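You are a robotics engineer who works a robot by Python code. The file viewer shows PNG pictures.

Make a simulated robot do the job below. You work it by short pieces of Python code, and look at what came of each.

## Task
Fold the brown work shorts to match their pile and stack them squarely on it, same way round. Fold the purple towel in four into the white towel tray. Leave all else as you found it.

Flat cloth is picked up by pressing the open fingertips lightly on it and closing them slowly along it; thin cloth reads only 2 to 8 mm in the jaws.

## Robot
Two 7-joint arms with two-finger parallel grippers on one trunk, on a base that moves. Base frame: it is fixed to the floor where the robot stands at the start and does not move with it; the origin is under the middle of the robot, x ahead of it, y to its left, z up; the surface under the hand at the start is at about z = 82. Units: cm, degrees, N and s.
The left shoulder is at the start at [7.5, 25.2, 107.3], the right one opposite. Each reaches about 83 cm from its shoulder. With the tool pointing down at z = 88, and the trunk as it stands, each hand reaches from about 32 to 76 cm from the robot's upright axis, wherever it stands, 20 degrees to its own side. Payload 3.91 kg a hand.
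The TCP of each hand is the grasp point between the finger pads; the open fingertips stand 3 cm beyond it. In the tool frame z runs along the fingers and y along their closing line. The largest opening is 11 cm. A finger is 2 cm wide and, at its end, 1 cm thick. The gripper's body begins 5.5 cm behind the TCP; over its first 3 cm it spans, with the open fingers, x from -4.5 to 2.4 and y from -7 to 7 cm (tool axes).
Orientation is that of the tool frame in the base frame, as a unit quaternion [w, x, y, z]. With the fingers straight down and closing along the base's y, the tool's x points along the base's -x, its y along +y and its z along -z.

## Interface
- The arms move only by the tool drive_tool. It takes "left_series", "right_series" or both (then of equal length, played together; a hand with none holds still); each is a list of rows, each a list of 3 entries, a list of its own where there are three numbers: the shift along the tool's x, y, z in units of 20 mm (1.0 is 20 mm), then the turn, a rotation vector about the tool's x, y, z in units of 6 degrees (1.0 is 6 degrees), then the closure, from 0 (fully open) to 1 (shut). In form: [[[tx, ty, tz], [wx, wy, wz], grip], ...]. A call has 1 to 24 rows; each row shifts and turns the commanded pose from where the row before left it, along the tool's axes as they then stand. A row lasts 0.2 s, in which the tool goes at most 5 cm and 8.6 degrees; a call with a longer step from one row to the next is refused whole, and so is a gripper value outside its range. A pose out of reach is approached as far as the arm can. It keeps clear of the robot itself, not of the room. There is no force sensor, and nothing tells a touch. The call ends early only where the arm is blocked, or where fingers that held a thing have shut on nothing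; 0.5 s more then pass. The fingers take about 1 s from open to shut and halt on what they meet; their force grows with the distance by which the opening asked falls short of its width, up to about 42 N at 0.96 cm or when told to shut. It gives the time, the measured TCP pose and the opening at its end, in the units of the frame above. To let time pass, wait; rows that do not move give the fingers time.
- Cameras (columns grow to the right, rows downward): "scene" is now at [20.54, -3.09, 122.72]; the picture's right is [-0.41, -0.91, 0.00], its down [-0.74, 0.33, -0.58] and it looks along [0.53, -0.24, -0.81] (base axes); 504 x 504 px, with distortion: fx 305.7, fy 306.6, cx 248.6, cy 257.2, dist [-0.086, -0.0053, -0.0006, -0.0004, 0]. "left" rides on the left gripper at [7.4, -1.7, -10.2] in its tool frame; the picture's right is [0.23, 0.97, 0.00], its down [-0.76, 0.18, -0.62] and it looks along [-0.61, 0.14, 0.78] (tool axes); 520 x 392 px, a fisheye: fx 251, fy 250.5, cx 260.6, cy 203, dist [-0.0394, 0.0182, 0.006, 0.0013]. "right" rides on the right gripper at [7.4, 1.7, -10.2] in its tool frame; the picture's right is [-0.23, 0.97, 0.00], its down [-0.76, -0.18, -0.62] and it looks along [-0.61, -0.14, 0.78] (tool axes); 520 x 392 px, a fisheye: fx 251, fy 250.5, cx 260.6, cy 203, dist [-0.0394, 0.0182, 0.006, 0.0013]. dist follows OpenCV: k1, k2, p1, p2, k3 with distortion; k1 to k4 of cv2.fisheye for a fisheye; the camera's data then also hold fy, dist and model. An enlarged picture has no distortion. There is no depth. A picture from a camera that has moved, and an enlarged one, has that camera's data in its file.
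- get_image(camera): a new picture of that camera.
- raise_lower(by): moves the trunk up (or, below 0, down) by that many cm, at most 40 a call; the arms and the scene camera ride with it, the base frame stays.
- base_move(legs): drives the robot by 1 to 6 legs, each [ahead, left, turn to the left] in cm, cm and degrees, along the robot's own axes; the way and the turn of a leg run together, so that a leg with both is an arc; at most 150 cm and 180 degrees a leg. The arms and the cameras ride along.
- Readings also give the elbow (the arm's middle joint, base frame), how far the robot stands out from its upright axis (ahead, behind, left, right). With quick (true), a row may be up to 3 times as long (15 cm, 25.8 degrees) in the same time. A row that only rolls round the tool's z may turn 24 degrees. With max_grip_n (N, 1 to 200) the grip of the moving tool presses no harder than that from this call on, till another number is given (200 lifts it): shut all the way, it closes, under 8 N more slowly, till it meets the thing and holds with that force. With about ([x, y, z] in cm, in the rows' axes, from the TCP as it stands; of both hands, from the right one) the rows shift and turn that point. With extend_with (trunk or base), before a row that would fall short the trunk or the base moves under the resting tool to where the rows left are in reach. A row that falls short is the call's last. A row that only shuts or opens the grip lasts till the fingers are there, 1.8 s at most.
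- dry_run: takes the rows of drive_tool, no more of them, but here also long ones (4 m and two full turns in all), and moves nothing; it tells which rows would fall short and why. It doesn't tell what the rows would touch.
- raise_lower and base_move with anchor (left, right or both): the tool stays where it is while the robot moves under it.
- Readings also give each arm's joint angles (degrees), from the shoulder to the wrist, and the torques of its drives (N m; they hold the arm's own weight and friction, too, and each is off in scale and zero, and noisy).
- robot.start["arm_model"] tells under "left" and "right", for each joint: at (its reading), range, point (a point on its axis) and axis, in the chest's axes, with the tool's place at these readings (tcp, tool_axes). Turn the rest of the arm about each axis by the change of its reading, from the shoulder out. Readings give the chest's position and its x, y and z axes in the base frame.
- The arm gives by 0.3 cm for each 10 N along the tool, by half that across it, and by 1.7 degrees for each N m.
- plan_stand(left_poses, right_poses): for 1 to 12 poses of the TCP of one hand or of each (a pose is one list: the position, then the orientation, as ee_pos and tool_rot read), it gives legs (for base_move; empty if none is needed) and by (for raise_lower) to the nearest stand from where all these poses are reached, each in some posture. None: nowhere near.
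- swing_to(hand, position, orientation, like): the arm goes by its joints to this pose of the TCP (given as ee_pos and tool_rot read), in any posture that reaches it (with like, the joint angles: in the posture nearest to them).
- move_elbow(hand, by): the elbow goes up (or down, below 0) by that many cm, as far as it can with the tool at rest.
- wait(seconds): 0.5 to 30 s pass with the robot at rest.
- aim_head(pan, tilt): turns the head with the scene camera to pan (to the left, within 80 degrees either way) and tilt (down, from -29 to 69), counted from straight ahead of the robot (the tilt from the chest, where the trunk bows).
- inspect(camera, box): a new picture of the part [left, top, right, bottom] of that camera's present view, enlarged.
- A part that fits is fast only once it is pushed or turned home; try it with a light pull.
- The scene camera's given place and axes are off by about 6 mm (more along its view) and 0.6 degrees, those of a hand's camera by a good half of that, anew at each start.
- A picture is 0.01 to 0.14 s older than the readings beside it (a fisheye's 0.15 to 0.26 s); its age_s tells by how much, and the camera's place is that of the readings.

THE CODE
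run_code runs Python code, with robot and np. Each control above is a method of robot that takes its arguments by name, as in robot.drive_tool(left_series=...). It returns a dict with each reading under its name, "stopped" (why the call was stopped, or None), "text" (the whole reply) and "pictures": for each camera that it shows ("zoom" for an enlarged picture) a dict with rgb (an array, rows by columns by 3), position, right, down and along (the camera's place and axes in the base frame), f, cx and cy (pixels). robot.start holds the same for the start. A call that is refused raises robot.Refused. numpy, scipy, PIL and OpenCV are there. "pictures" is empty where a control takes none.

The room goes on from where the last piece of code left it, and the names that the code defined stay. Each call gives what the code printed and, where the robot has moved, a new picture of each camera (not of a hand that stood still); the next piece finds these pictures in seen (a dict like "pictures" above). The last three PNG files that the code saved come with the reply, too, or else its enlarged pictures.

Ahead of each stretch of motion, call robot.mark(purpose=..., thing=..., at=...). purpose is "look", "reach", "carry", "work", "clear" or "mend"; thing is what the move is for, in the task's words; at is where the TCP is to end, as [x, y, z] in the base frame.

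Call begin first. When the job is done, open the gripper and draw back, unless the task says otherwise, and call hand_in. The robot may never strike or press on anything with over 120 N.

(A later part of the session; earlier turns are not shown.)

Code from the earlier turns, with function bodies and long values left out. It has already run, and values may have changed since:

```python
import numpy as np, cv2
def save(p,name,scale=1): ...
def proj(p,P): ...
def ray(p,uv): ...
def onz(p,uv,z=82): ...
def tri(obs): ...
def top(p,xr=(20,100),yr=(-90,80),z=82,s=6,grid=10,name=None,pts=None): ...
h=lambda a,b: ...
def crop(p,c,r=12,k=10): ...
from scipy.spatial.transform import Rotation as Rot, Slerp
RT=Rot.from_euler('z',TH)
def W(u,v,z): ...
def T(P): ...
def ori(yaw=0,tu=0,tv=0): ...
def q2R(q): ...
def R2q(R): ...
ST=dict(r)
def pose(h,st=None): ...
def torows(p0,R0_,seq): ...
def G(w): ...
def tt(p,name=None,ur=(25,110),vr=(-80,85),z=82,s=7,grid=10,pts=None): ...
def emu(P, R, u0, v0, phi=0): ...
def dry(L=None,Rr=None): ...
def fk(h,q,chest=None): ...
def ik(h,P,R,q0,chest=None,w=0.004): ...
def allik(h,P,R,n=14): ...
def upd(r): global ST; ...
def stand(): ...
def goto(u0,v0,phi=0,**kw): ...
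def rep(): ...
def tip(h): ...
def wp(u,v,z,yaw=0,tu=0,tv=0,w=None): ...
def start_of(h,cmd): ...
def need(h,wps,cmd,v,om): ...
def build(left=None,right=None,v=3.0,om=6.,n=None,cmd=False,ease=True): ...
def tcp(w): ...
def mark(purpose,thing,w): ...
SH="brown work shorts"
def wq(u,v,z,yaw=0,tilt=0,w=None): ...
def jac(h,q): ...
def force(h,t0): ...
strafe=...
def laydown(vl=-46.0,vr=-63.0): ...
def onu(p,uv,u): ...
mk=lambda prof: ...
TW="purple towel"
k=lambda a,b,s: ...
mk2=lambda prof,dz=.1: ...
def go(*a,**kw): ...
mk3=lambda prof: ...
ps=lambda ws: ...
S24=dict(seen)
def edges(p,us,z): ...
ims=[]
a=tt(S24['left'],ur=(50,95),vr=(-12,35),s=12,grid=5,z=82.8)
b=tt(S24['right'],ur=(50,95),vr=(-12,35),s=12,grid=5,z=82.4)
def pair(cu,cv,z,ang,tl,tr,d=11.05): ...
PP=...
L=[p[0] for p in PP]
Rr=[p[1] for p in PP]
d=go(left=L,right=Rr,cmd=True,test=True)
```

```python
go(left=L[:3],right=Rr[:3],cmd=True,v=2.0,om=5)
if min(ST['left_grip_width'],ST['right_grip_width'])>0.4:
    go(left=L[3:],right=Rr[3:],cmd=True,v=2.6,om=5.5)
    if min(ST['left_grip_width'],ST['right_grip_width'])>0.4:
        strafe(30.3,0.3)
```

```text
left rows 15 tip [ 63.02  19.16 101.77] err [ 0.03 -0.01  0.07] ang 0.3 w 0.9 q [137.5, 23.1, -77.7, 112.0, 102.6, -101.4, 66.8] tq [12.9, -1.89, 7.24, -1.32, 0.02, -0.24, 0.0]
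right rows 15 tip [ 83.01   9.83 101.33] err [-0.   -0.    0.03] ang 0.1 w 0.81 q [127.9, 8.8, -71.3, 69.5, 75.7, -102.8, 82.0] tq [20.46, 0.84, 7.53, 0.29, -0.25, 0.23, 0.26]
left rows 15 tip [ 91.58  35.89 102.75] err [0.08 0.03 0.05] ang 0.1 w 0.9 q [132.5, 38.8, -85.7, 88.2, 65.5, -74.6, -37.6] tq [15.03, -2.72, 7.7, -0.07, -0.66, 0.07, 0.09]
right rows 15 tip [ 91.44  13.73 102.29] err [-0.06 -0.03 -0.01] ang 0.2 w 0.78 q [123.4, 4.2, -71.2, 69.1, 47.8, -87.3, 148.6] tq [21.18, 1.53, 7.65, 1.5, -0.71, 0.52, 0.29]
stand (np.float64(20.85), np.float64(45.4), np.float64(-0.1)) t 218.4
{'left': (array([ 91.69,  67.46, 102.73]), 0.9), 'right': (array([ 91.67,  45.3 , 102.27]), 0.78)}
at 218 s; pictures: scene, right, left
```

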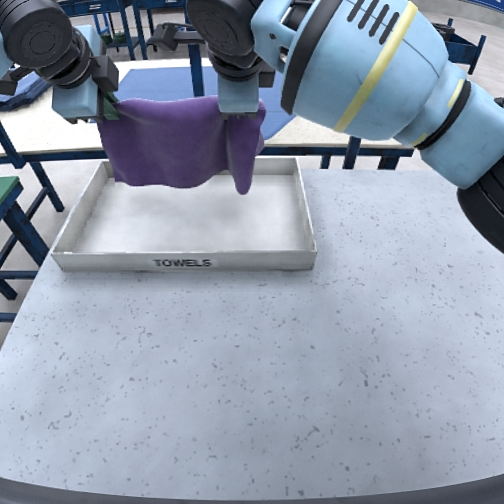

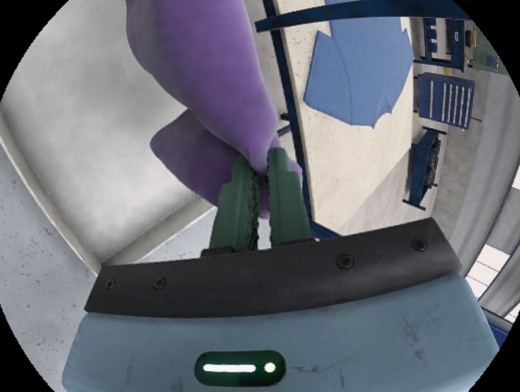

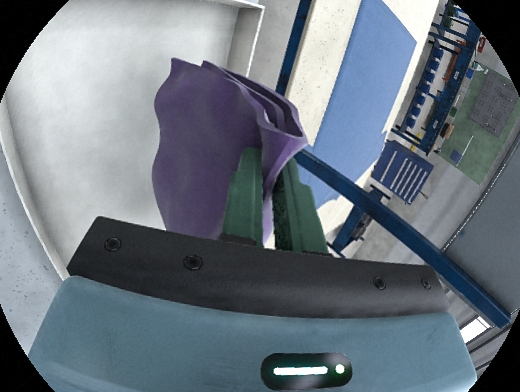

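```python
S25=dict(seen)
Za=robot.inspect(camera='scene',box=[85,60,305,230])['pictures']['zoom'];save(Za,'b.png',2)
Z5=robot.inspect(camera='right',box=[110,10,340,240])['pictures']['zoom'];save(Z5,'c.png',2)
print('rim',T(onz(S25['scene'],[(52,252),(316,250),(296,157),(102,160)],86.7)))
print('base',T(onz(S25['scene'],[(63,271),(313,269)],81.8)))
X,e=tri([(S25['scene'],(243,194)),(S25['right'],(151,147))]);print('flare',T(X),e)
X,e=tri([(S25['scene'],(115,180)),(S25['left'],(172,58))]);print('left corner',T(X),e)
```

```text
rim [[ 74.36  77.25  86.7 ]
 [ 74.51  34.09  86.7 ]
 [101.52  34.33  86.7 ]
 [101.29  77.18  86.7 ]]
base [[74.19 77.58 81.8 ]
 [74.48 33.78 81.8 ]]
flare [89.22 45.44 86.5 ] [0.44, 0.44]
left corner [92.12 71.29 87.69] [0.17, 0.17]
at 220 s; pictures: b.png, c.png
```

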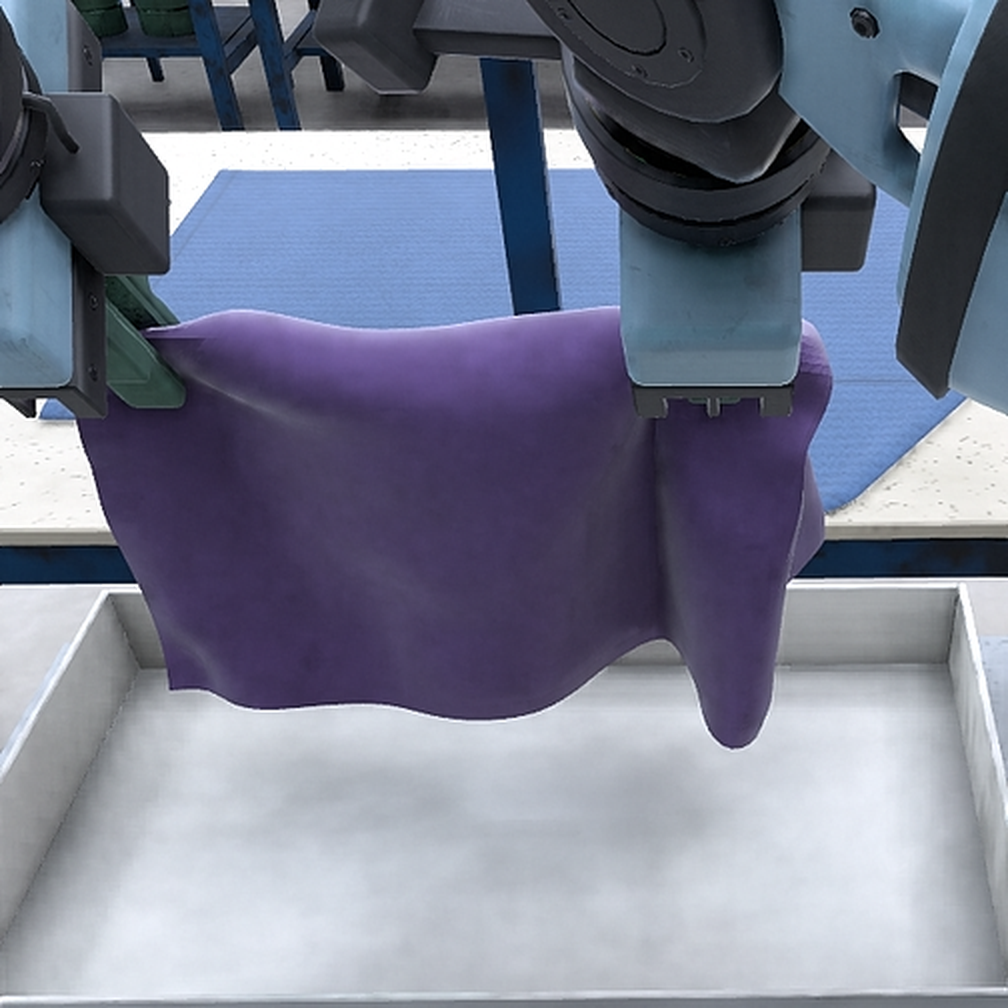

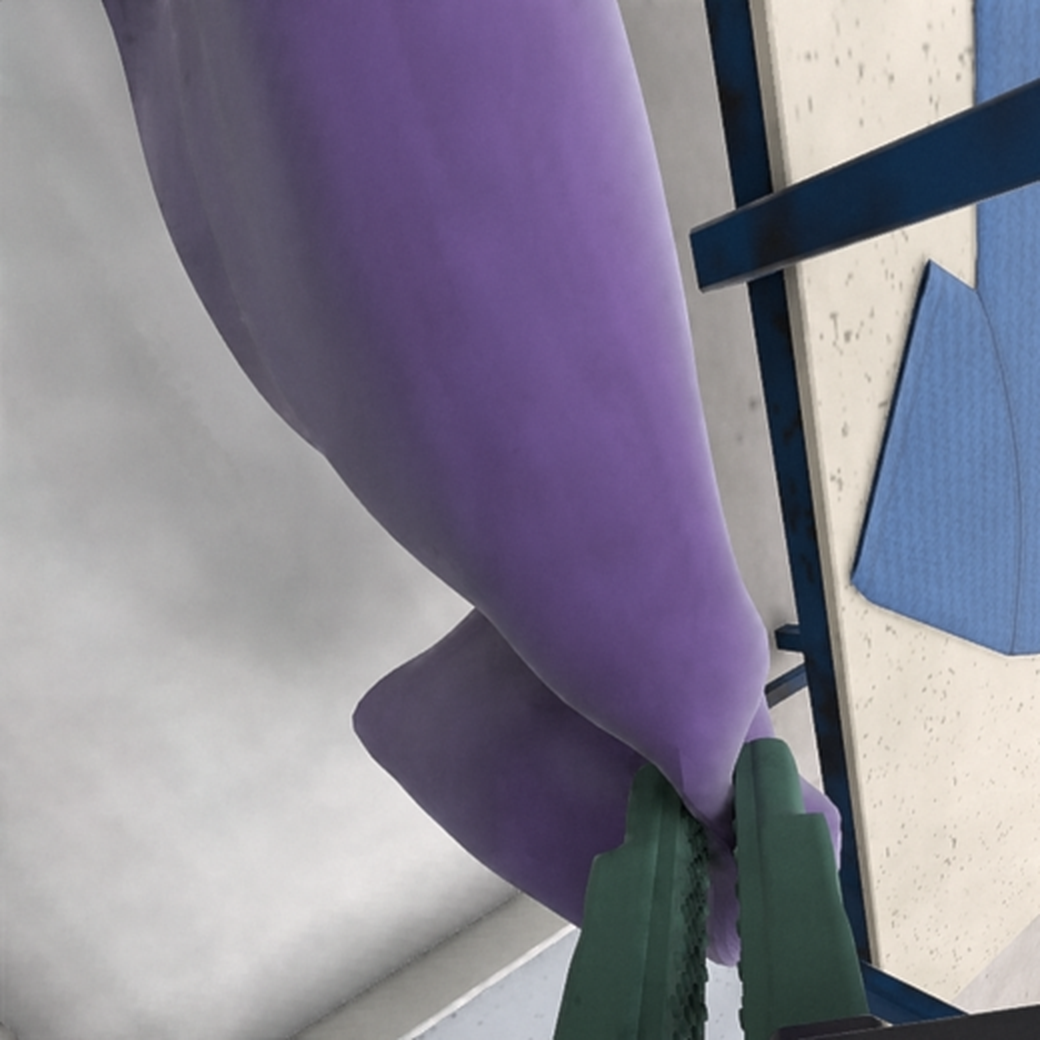

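```python
def wt(u,v,z,tu,ip,w=None): 
    return (np.array([u,v,z],float),ori(-90,tu,0)*Rot.from_euler('y',ip,degrees=True),w)
mk4=lambda prof:([wt(u,66.8,z+.2,t,3,w) for u,z,t,w in prof],[wt(u,44.4,z-.2,t,-13,w) for u,z,t,w in prof])
L,Rr=mk4([(96,100,46,None),(93,95.5,44,None),(88,90,42,None),(82.3,84.6,40,None)])
d=go(left=L,right=Rr,cmd=True,test=True)
if 'every row' in d['text']:
    go(left=L[:1],right=Rr[:1],cmd=True,n=5)
    Za=robot.inspect(camera='scene',box=[85,60,305,230])['pictures']['zoom'];save(Za,'b.png',2)
```

```text
DRY 11 every row is in reach
left rows 5 tip [ 95.94  66.67 100.19] err [-0.06 -0.14 -0.01] ang 0.2 w 0.9 q [129.1, 33.6, -87.6, 80.9, 57.6, -69.7, -36.3] tq [16.31, -1.52, 7.49, 0.53, -0.6, 0.13, 0.11]
right rows 5 tip [95.95 44.28 99.79] err [-0.05 -0.14 -0.  ] ang 0.4 w 0.78 q [124.1, -5.7, -77.6, 50.2, 39.4, -85.1, 148.3] tq [22.05, 1.49, 6.12, 1.41, -0.88, 0.34, 0.28]
at 222 s; pictures: scene, right, left, b.png
```

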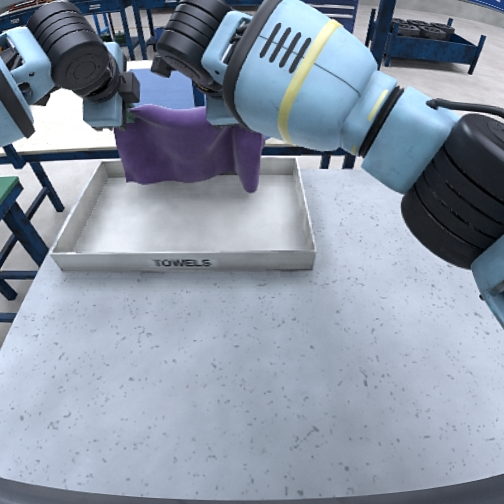

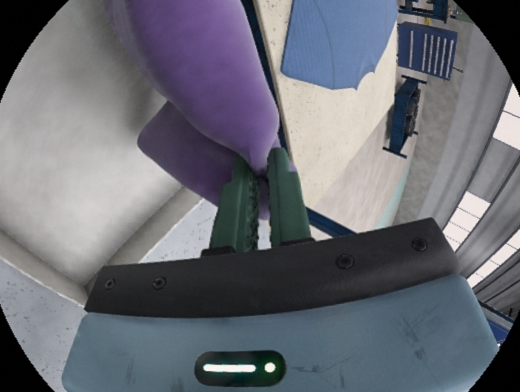

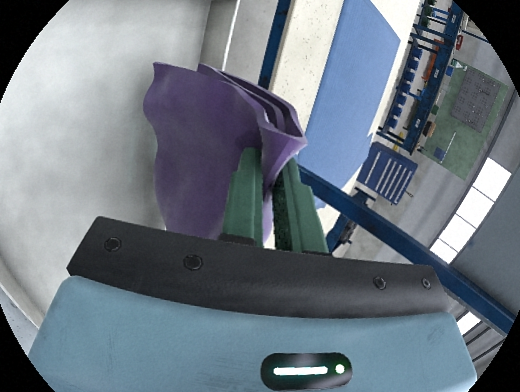

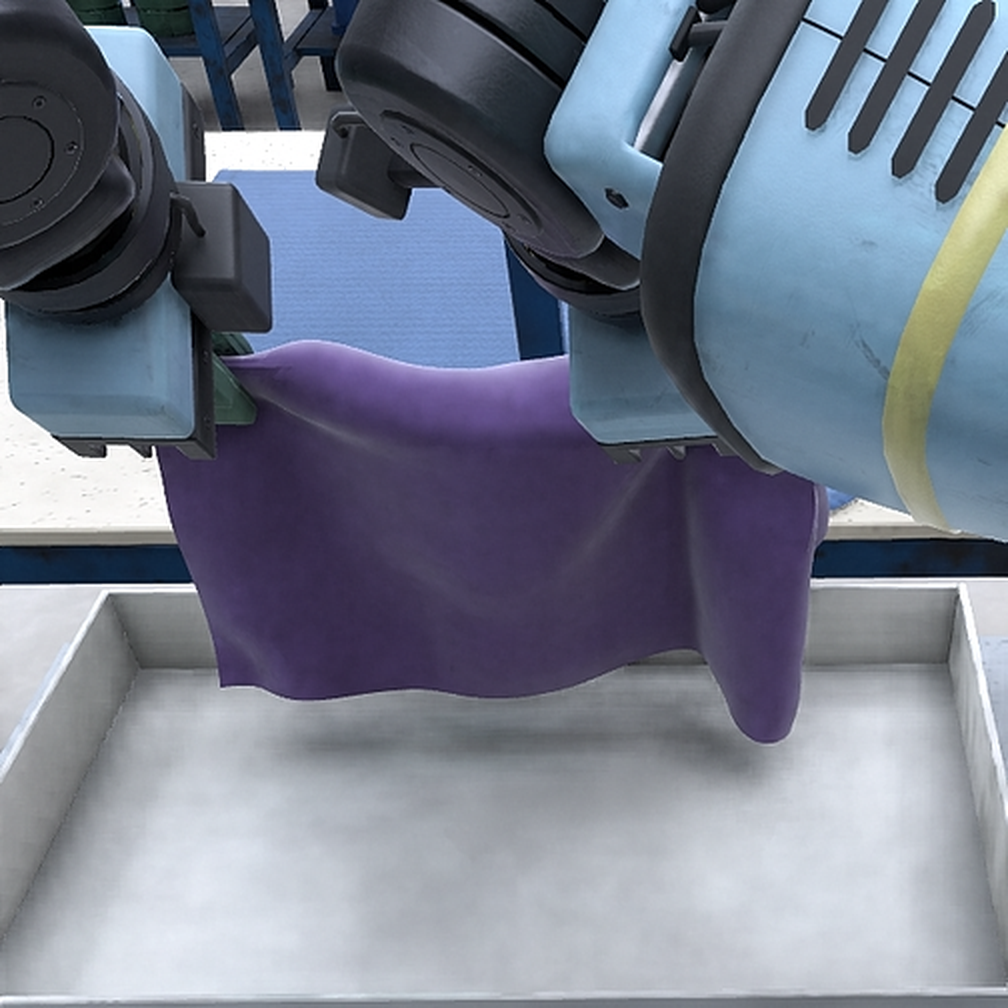

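```python
L,Rr=mk4([(94.3,97,45,None),(91.3,93.7,44,None),(87.3,90,43,None)])
go(left=L,right=Rr,cmd=True,v=1.4)
Za=robot.inspect(camera='scene',box=[85,90,305,260])['pictures']['zoom'];save(Za,'b.png',2)
```

```text
left rows 11 tip [87.26 66.73 90.23] err [-0.04 -0.07  0.03] ang 0.1 w 0.9 q [121.0, 43.5, -91.2, 104.0, 48.6, -72.2, -20.8] tq [13.45, -1.34, 7.98, 0.68, -0.71, -0.05, 0.18]
right rows 11 tip [87.25 44.31 89.83] err [-0.05 -0.08  0.02] ang 0.2 w 0.78 q [113.3, 3.4, -82.1, 78.4, 35.7, -95.7, 164.2] tq [19.94, 0.02, 7.94, 1.3, -0.83, 0.08, 0.32]
at 226 s; pictures: scene, right, left, b.png
```

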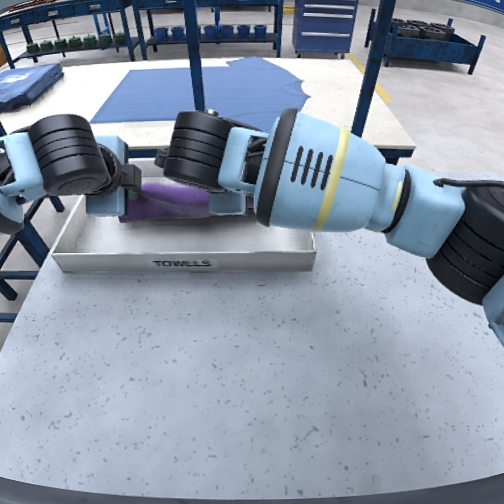

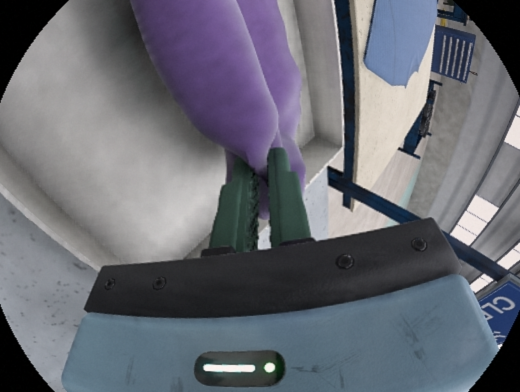

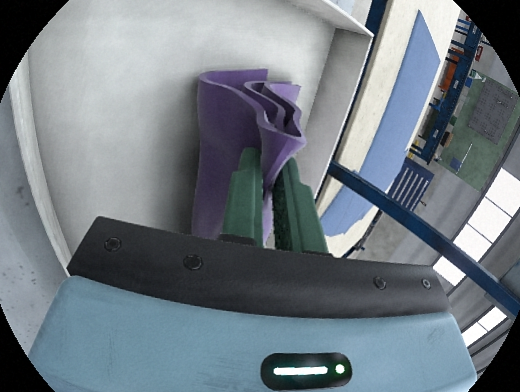

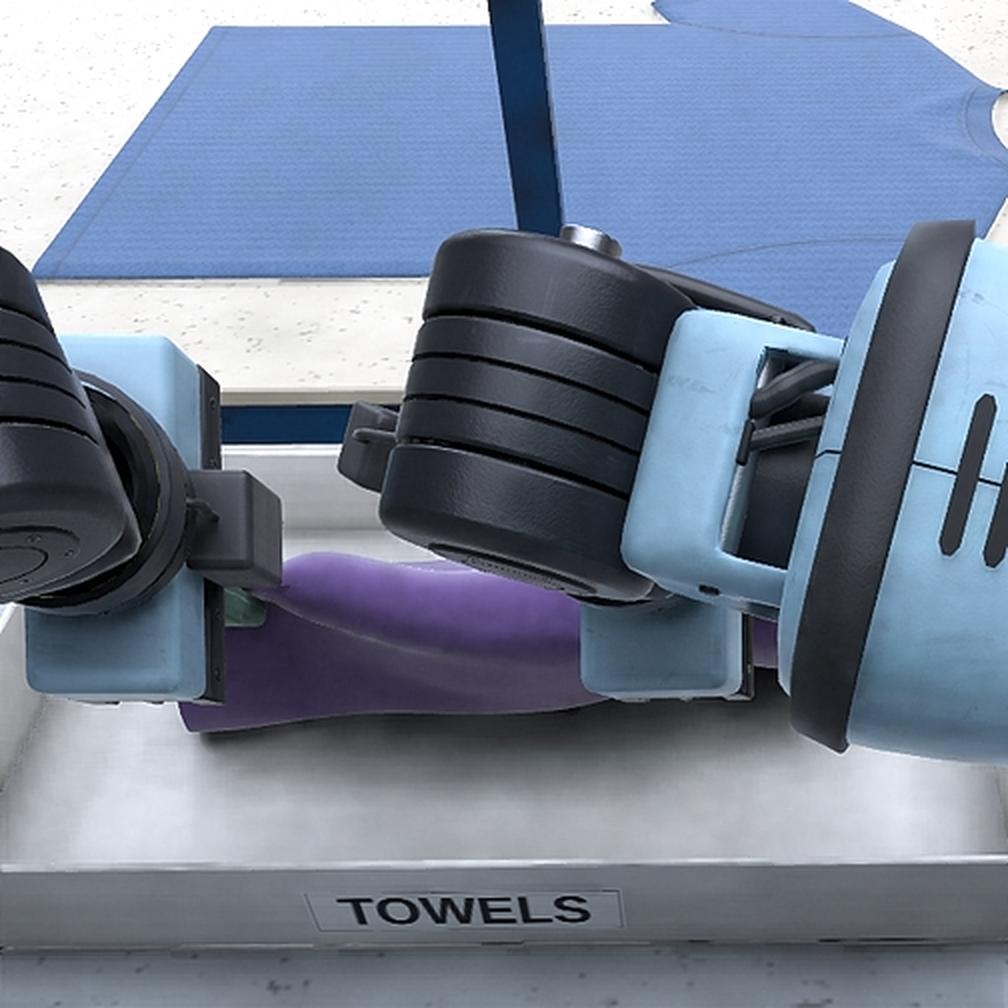

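```python
mk5=lambda prof:([wt(u,66.8,z+.2,t,3,w) for u,z,t,w in prof],[wt(u,44.4,z-.2,t,ip,w) for (u,z,t,w),ip in zip(prof,[-9,-6,-5,-4,-4,-4])])
L,Rr=mk5([(84.3,87,41,None),(82,84.9,40,None)])
d=go(left=L,right=Rr,cmd=True,test=True)
if 'every row' in d['text']: go(left=L,right=Rr,cmd=True,v=1.3)
Z4=robot.inspect(camera='left',box=[160,50,400,260])['pictures']['zoom']
Z5=robot.inspect(camera='right',box=[160,0,420,240])['pictures']['zoom'];save(np.hstack([Z4['rgb'],Z5['rgb']]),'c.png',1.5)
```

```text
DRY 4 every row is in reach
left rows 7 tip [81.99 66.77 85.16] err [-0.01 -0.04  0.07] ang 0.2 w 0.87 q [117.8, 47.1, -94.7, 113.5, 45.1, -74.0, -13.9] tq [11.91, -1.62, 7.73, 1.0, -0.47, -0.23, 0.17]
right rows 7 tip [81.95 44.25 84.76] err [-0.04 -0.14  0.06] ang 0.4 w 0.78 q [103.6, 9.6, -78.4, 93.3, 32.1, -96.9, 166.7] tq [19.02, -1.53, 7.87, 2.32, -0.52, 0.11, 0.25]
at 228 s; pictures: scene, right, left, c.png
```

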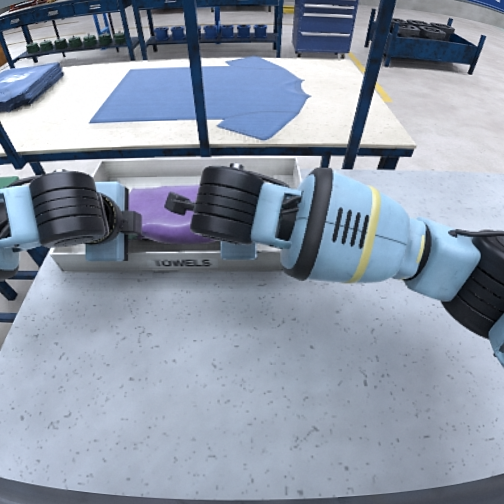

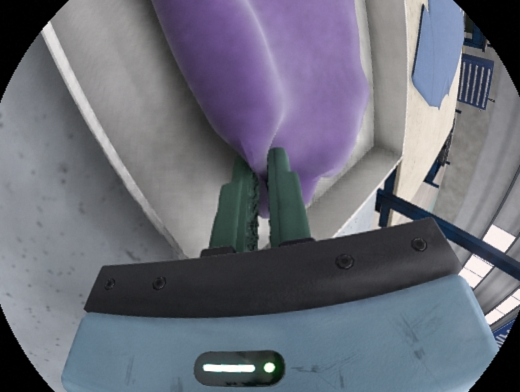

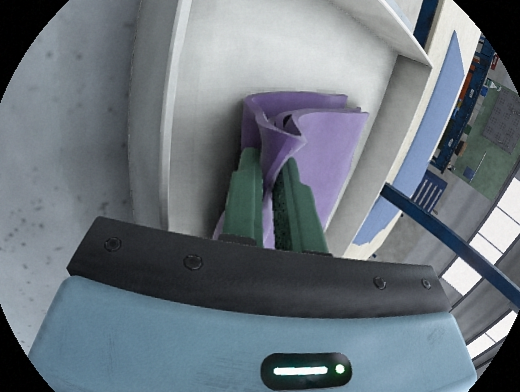

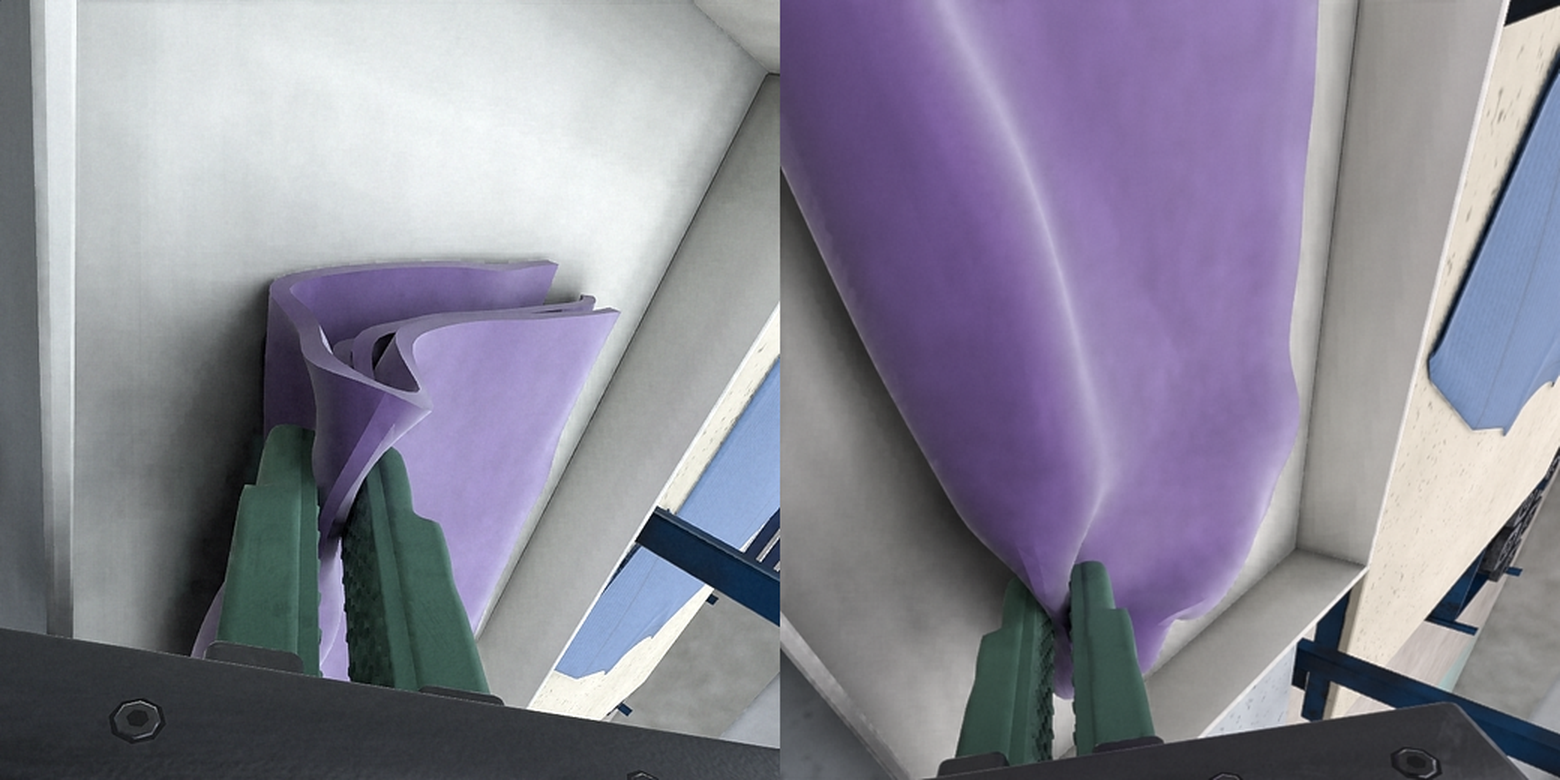

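```python
mark("clear",TW,wp(70,55,100,-60,5))
L1,R1=mk5([(81.7,85.6,35,3.2)]); R1=[wt(81.7,44.4,85.4,35,-3,3.2)]
prof=[(80.3,85.9,25,3.2),(79.3,87,16,3.2),(78.6,92,10,3.2)]
L2=[wt(u,66.8,z+.2,t,0,w) for u,z,t,w in prof];R2=[wt(u,44.4,z-.2,t,0,w) for u,z,t,w in prof]
L2+=[wp(72,71,98,-65,6,0,6)];R2+=[wp(72,34,98,-45,6,0,6)]
d=go(left=L1+L2,right=R1+R2,cmd=True,test=True)
if 'every row' in d['text']:
    go(left=L1,right=R1,cmd=True,n=4,ease=False)
    go(left=L2,right=R2,cmd=True,v=1.8,om=4.5)
    Za=robot.inspect(camera='scene',box=[45,130,325,290])['pictures']['zoom'];save(Za,'b.png',2)
```

```text
DRY 15 every row is in reach
left rows 4 tip [81.69 66.77 85.88] err [-0.01 -0.03  0.08] ang 0.2 w 3.25 q [119.5, 46.4, -93.4, 111.4, 52.7, -75.6, -17.8] tq [12.73, -1.76, 7.44, 0.36, -0.37, -0.14, 0.19]
right rows 4 tip [81.69 44.28 85.46] err [-0.   -0.12  0.06] ang 0.2 w 3.19 q [103.8, 10.5, -74.8, 93.0, 37.7, -96.1, 163.0] tq [18.92, -0.26, 7.91, 2.39, -0.51, 0.15, 0.15]
left rows 19 tip [71.91 70.9  98.05] err [-0.08 -0.11  0.05] ang 0.4 w 5.88 q [134.3, 51.2, -84.2, 106.3, 97.1, -99.7, -8.9] tq [11.54, -3.17, 7.55, -0.57, 0.03, -0.25, 0.16]
right rows 19 tip [71.93 33.85 98.08] err [-0.06 -0.16  0.08] ang 0.3 w 5.88 q [129.9, 28.9, -78.6, 100.3, 94.5, -101.8, 116.8] tq [17.73, 0.42, 8.15, -1.27, -0.04, 0.01, 0.23]
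at 234 s; pictures: scene, right, left, b.png
```

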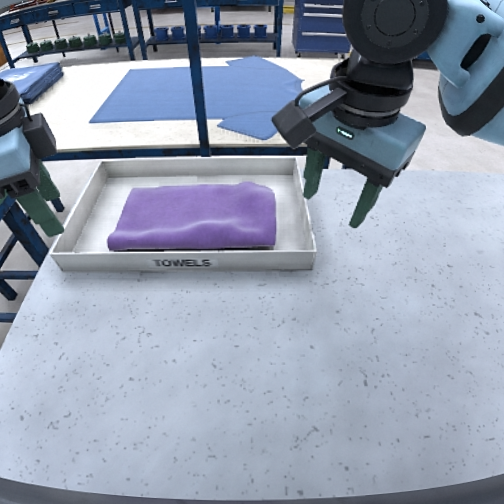

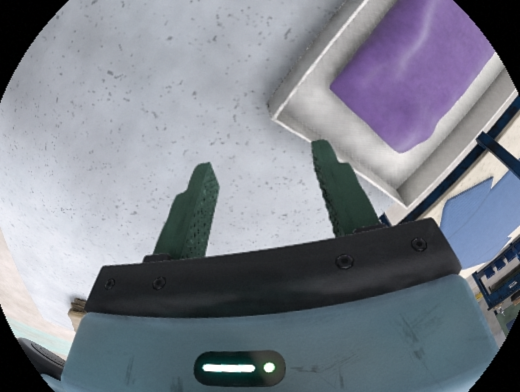

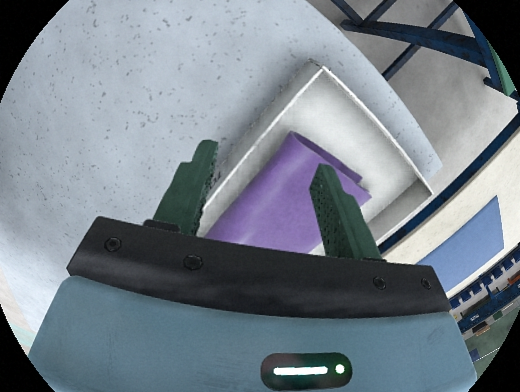

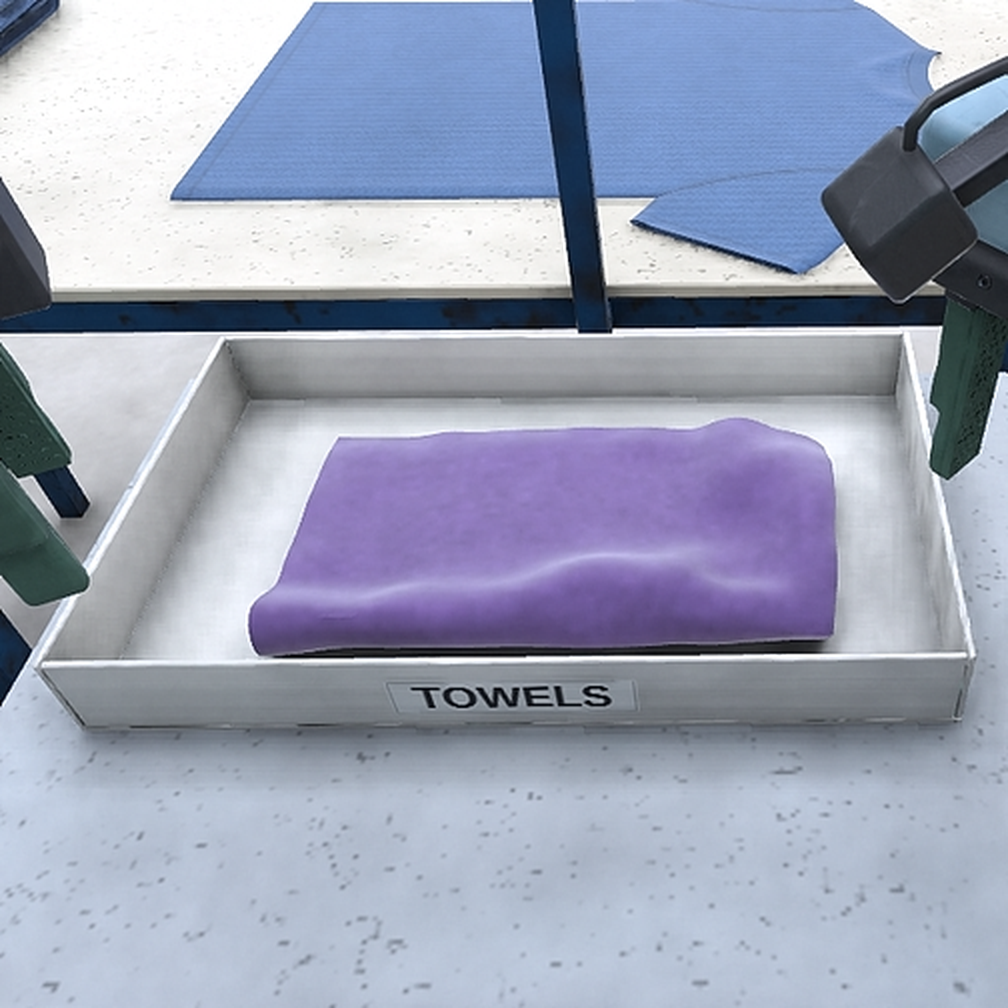

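```python
S26=dict(seen)
Z4=robot.inspect(camera='left',box=[270,115,390,225])['pictures']['zoom'];save(Z4,'a.png',2)
Z5=robot.inspect(camera='right',box=[320,40,480,170])['pictures']['zoom'];save(Z5,'b.png',2)
a=tt(S26['scene'],ur=(70,105),vr=(30,80),s=11,grid=5,z=83.6);b=tt(S26['left'],ur=(70,105),vr=(30,80),s=11,grid=5,z=83.6);c=tt(S26['right'],ur=(70,105),vr=(30,80),s=11,grid=5,z=83.3)
save(np.hstack([a,b,c]),'c.png')
X,e=tri([(Za,k(738,419,2)),(S26['right'],(433,137))]);print(T(X),e)
```

```text
[100.2   45.07  81.35] [0.32, 0.32]
at 234 s; pictures: a.png, b.png, c.png
```

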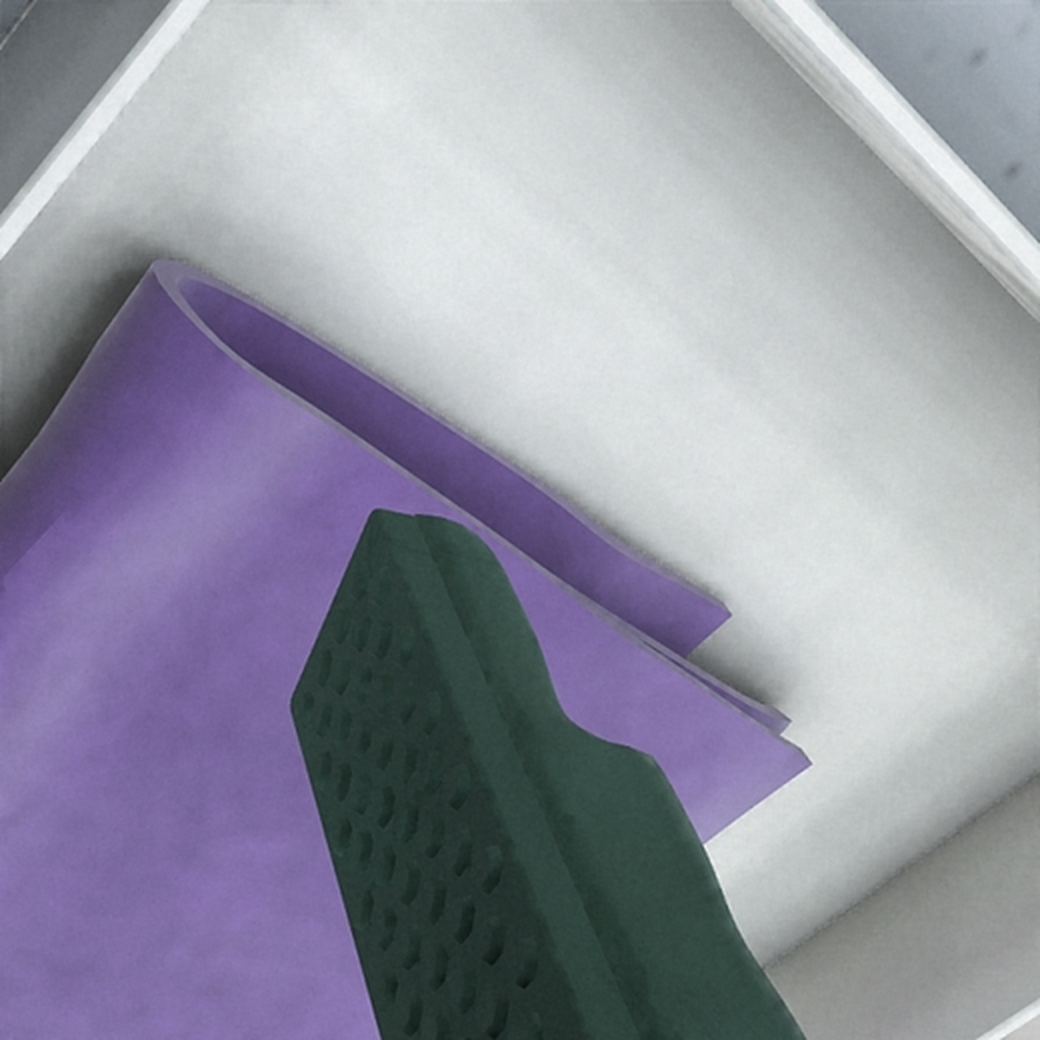

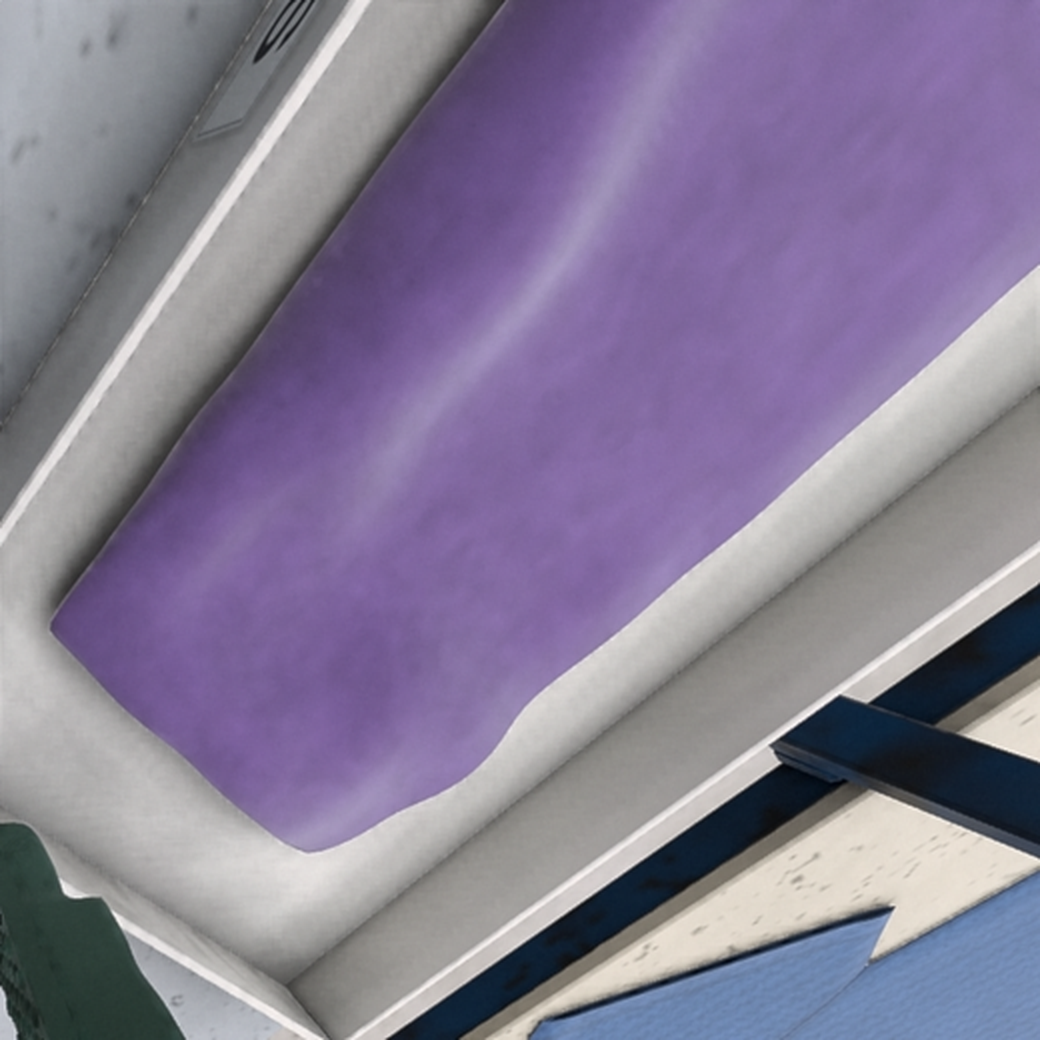

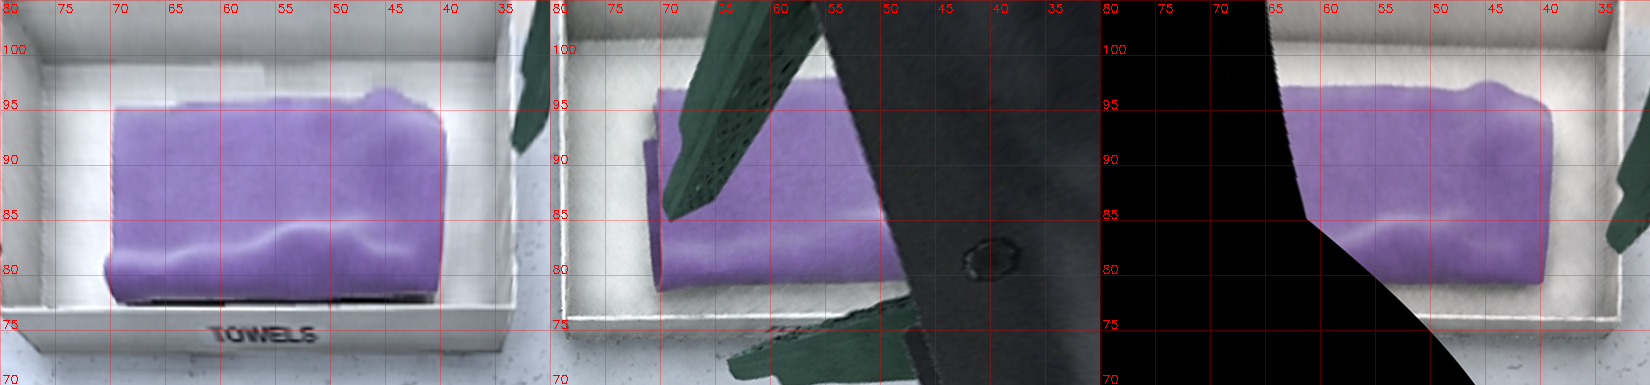

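```python
mark("clear",TW,wp(62,24,102,-10,5))
L=[wp(62,70,102,-30,5,0,11)];Rr=[wp(62,22,102,-10,5,0,11)]
d=go(left=L,right=Rr,cmd=True,test=True)
if 'every row' in d['text']: go(left=L,right=Rr,cmd=True,v=2.8)
Za=robot.inspect(camera='scene',box=[45,130,325,290])['pictures']['zoom'];save(Za,'a.png',1.5)
uv=proj(robot.get_image(camera='right')['pictures']['right'],[W(64,-55,85)])[0];print(uv)
if 0<uv[0]<520 and 0<uv[1]<392:
    Z5=robot.inspect(camera='right',box=[max(0,int(uv[0]-45)),int(uv[1]-45),int(uv[0]+45),int(uv[1]+45)])['pictures']['zoom'];save(Z5,'b.png',1.5)
robot.mark(purpose="look",thing=SH,at=[float(a) for a in pose('right')[0]])
upd(robot.aim_head(pan=-68,tilt=36))
```

```text
DRY 7 every row is in reach
left rows 7 tip [ 61.92  69.98 101.99] err [-0.09 -0.03 -0.01] ang 0.3 w 10.98 q [141.5, 57.3, -80.7, 123.3, 109.0, -103.6, 39.2] tq [9.6, -4.18, 6.64, -1.26, -0.06, -0.25, 0.21]
right rows 7 tip [ 61.96  21.83 102.12] err [-0.04 -0.18  0.12] ang 0.2 w 10.98 q [139.2, 53.8, -78.0, 122.4, 108.8, -104.2, 81.4] tq [12.87, -1.61, 6.85, -2.75, -0.04, 0.01, 0.19]
[ 19.79 240.32]
at 237 s; pictures: scene, right, left, a.png, b.png
```

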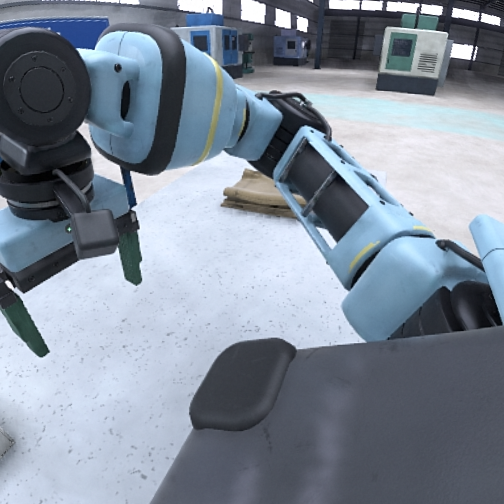

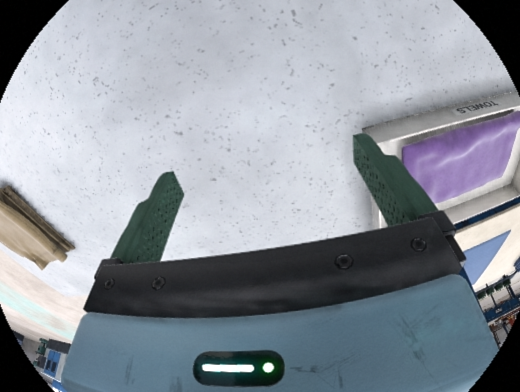

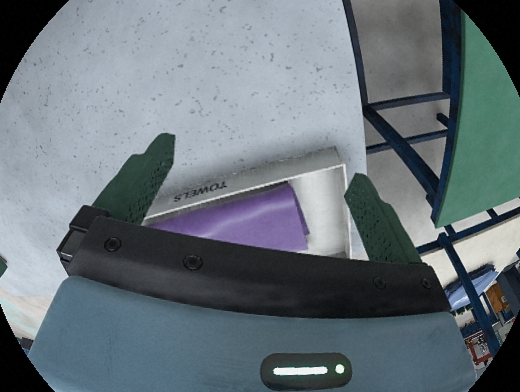

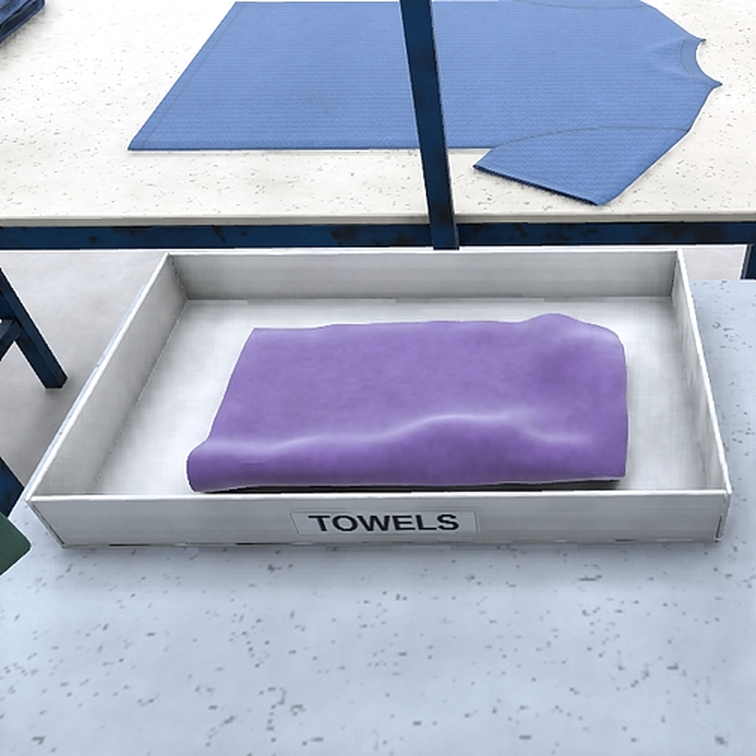

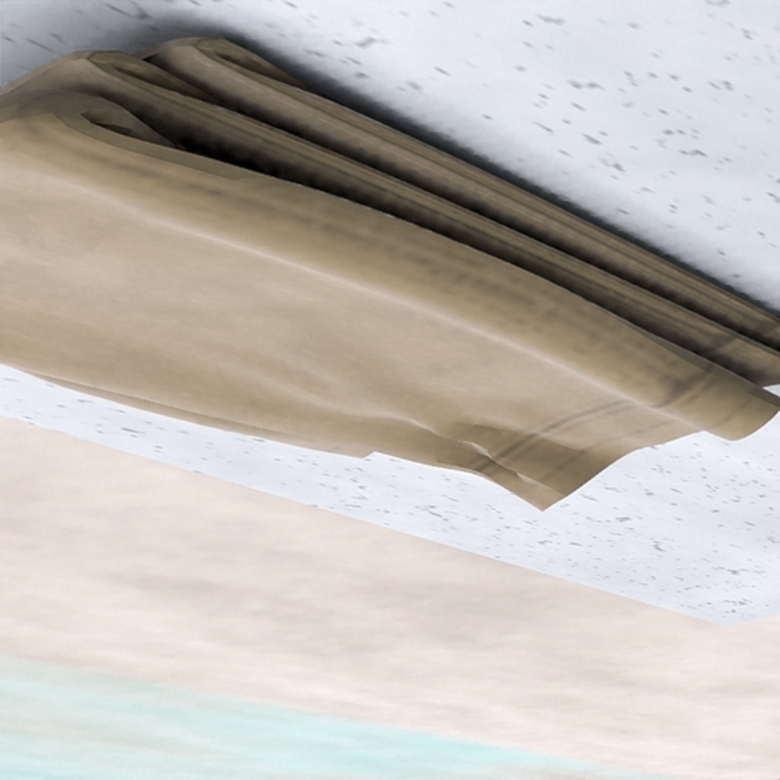

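Request:
hand_in()

```text
Handed in.
```

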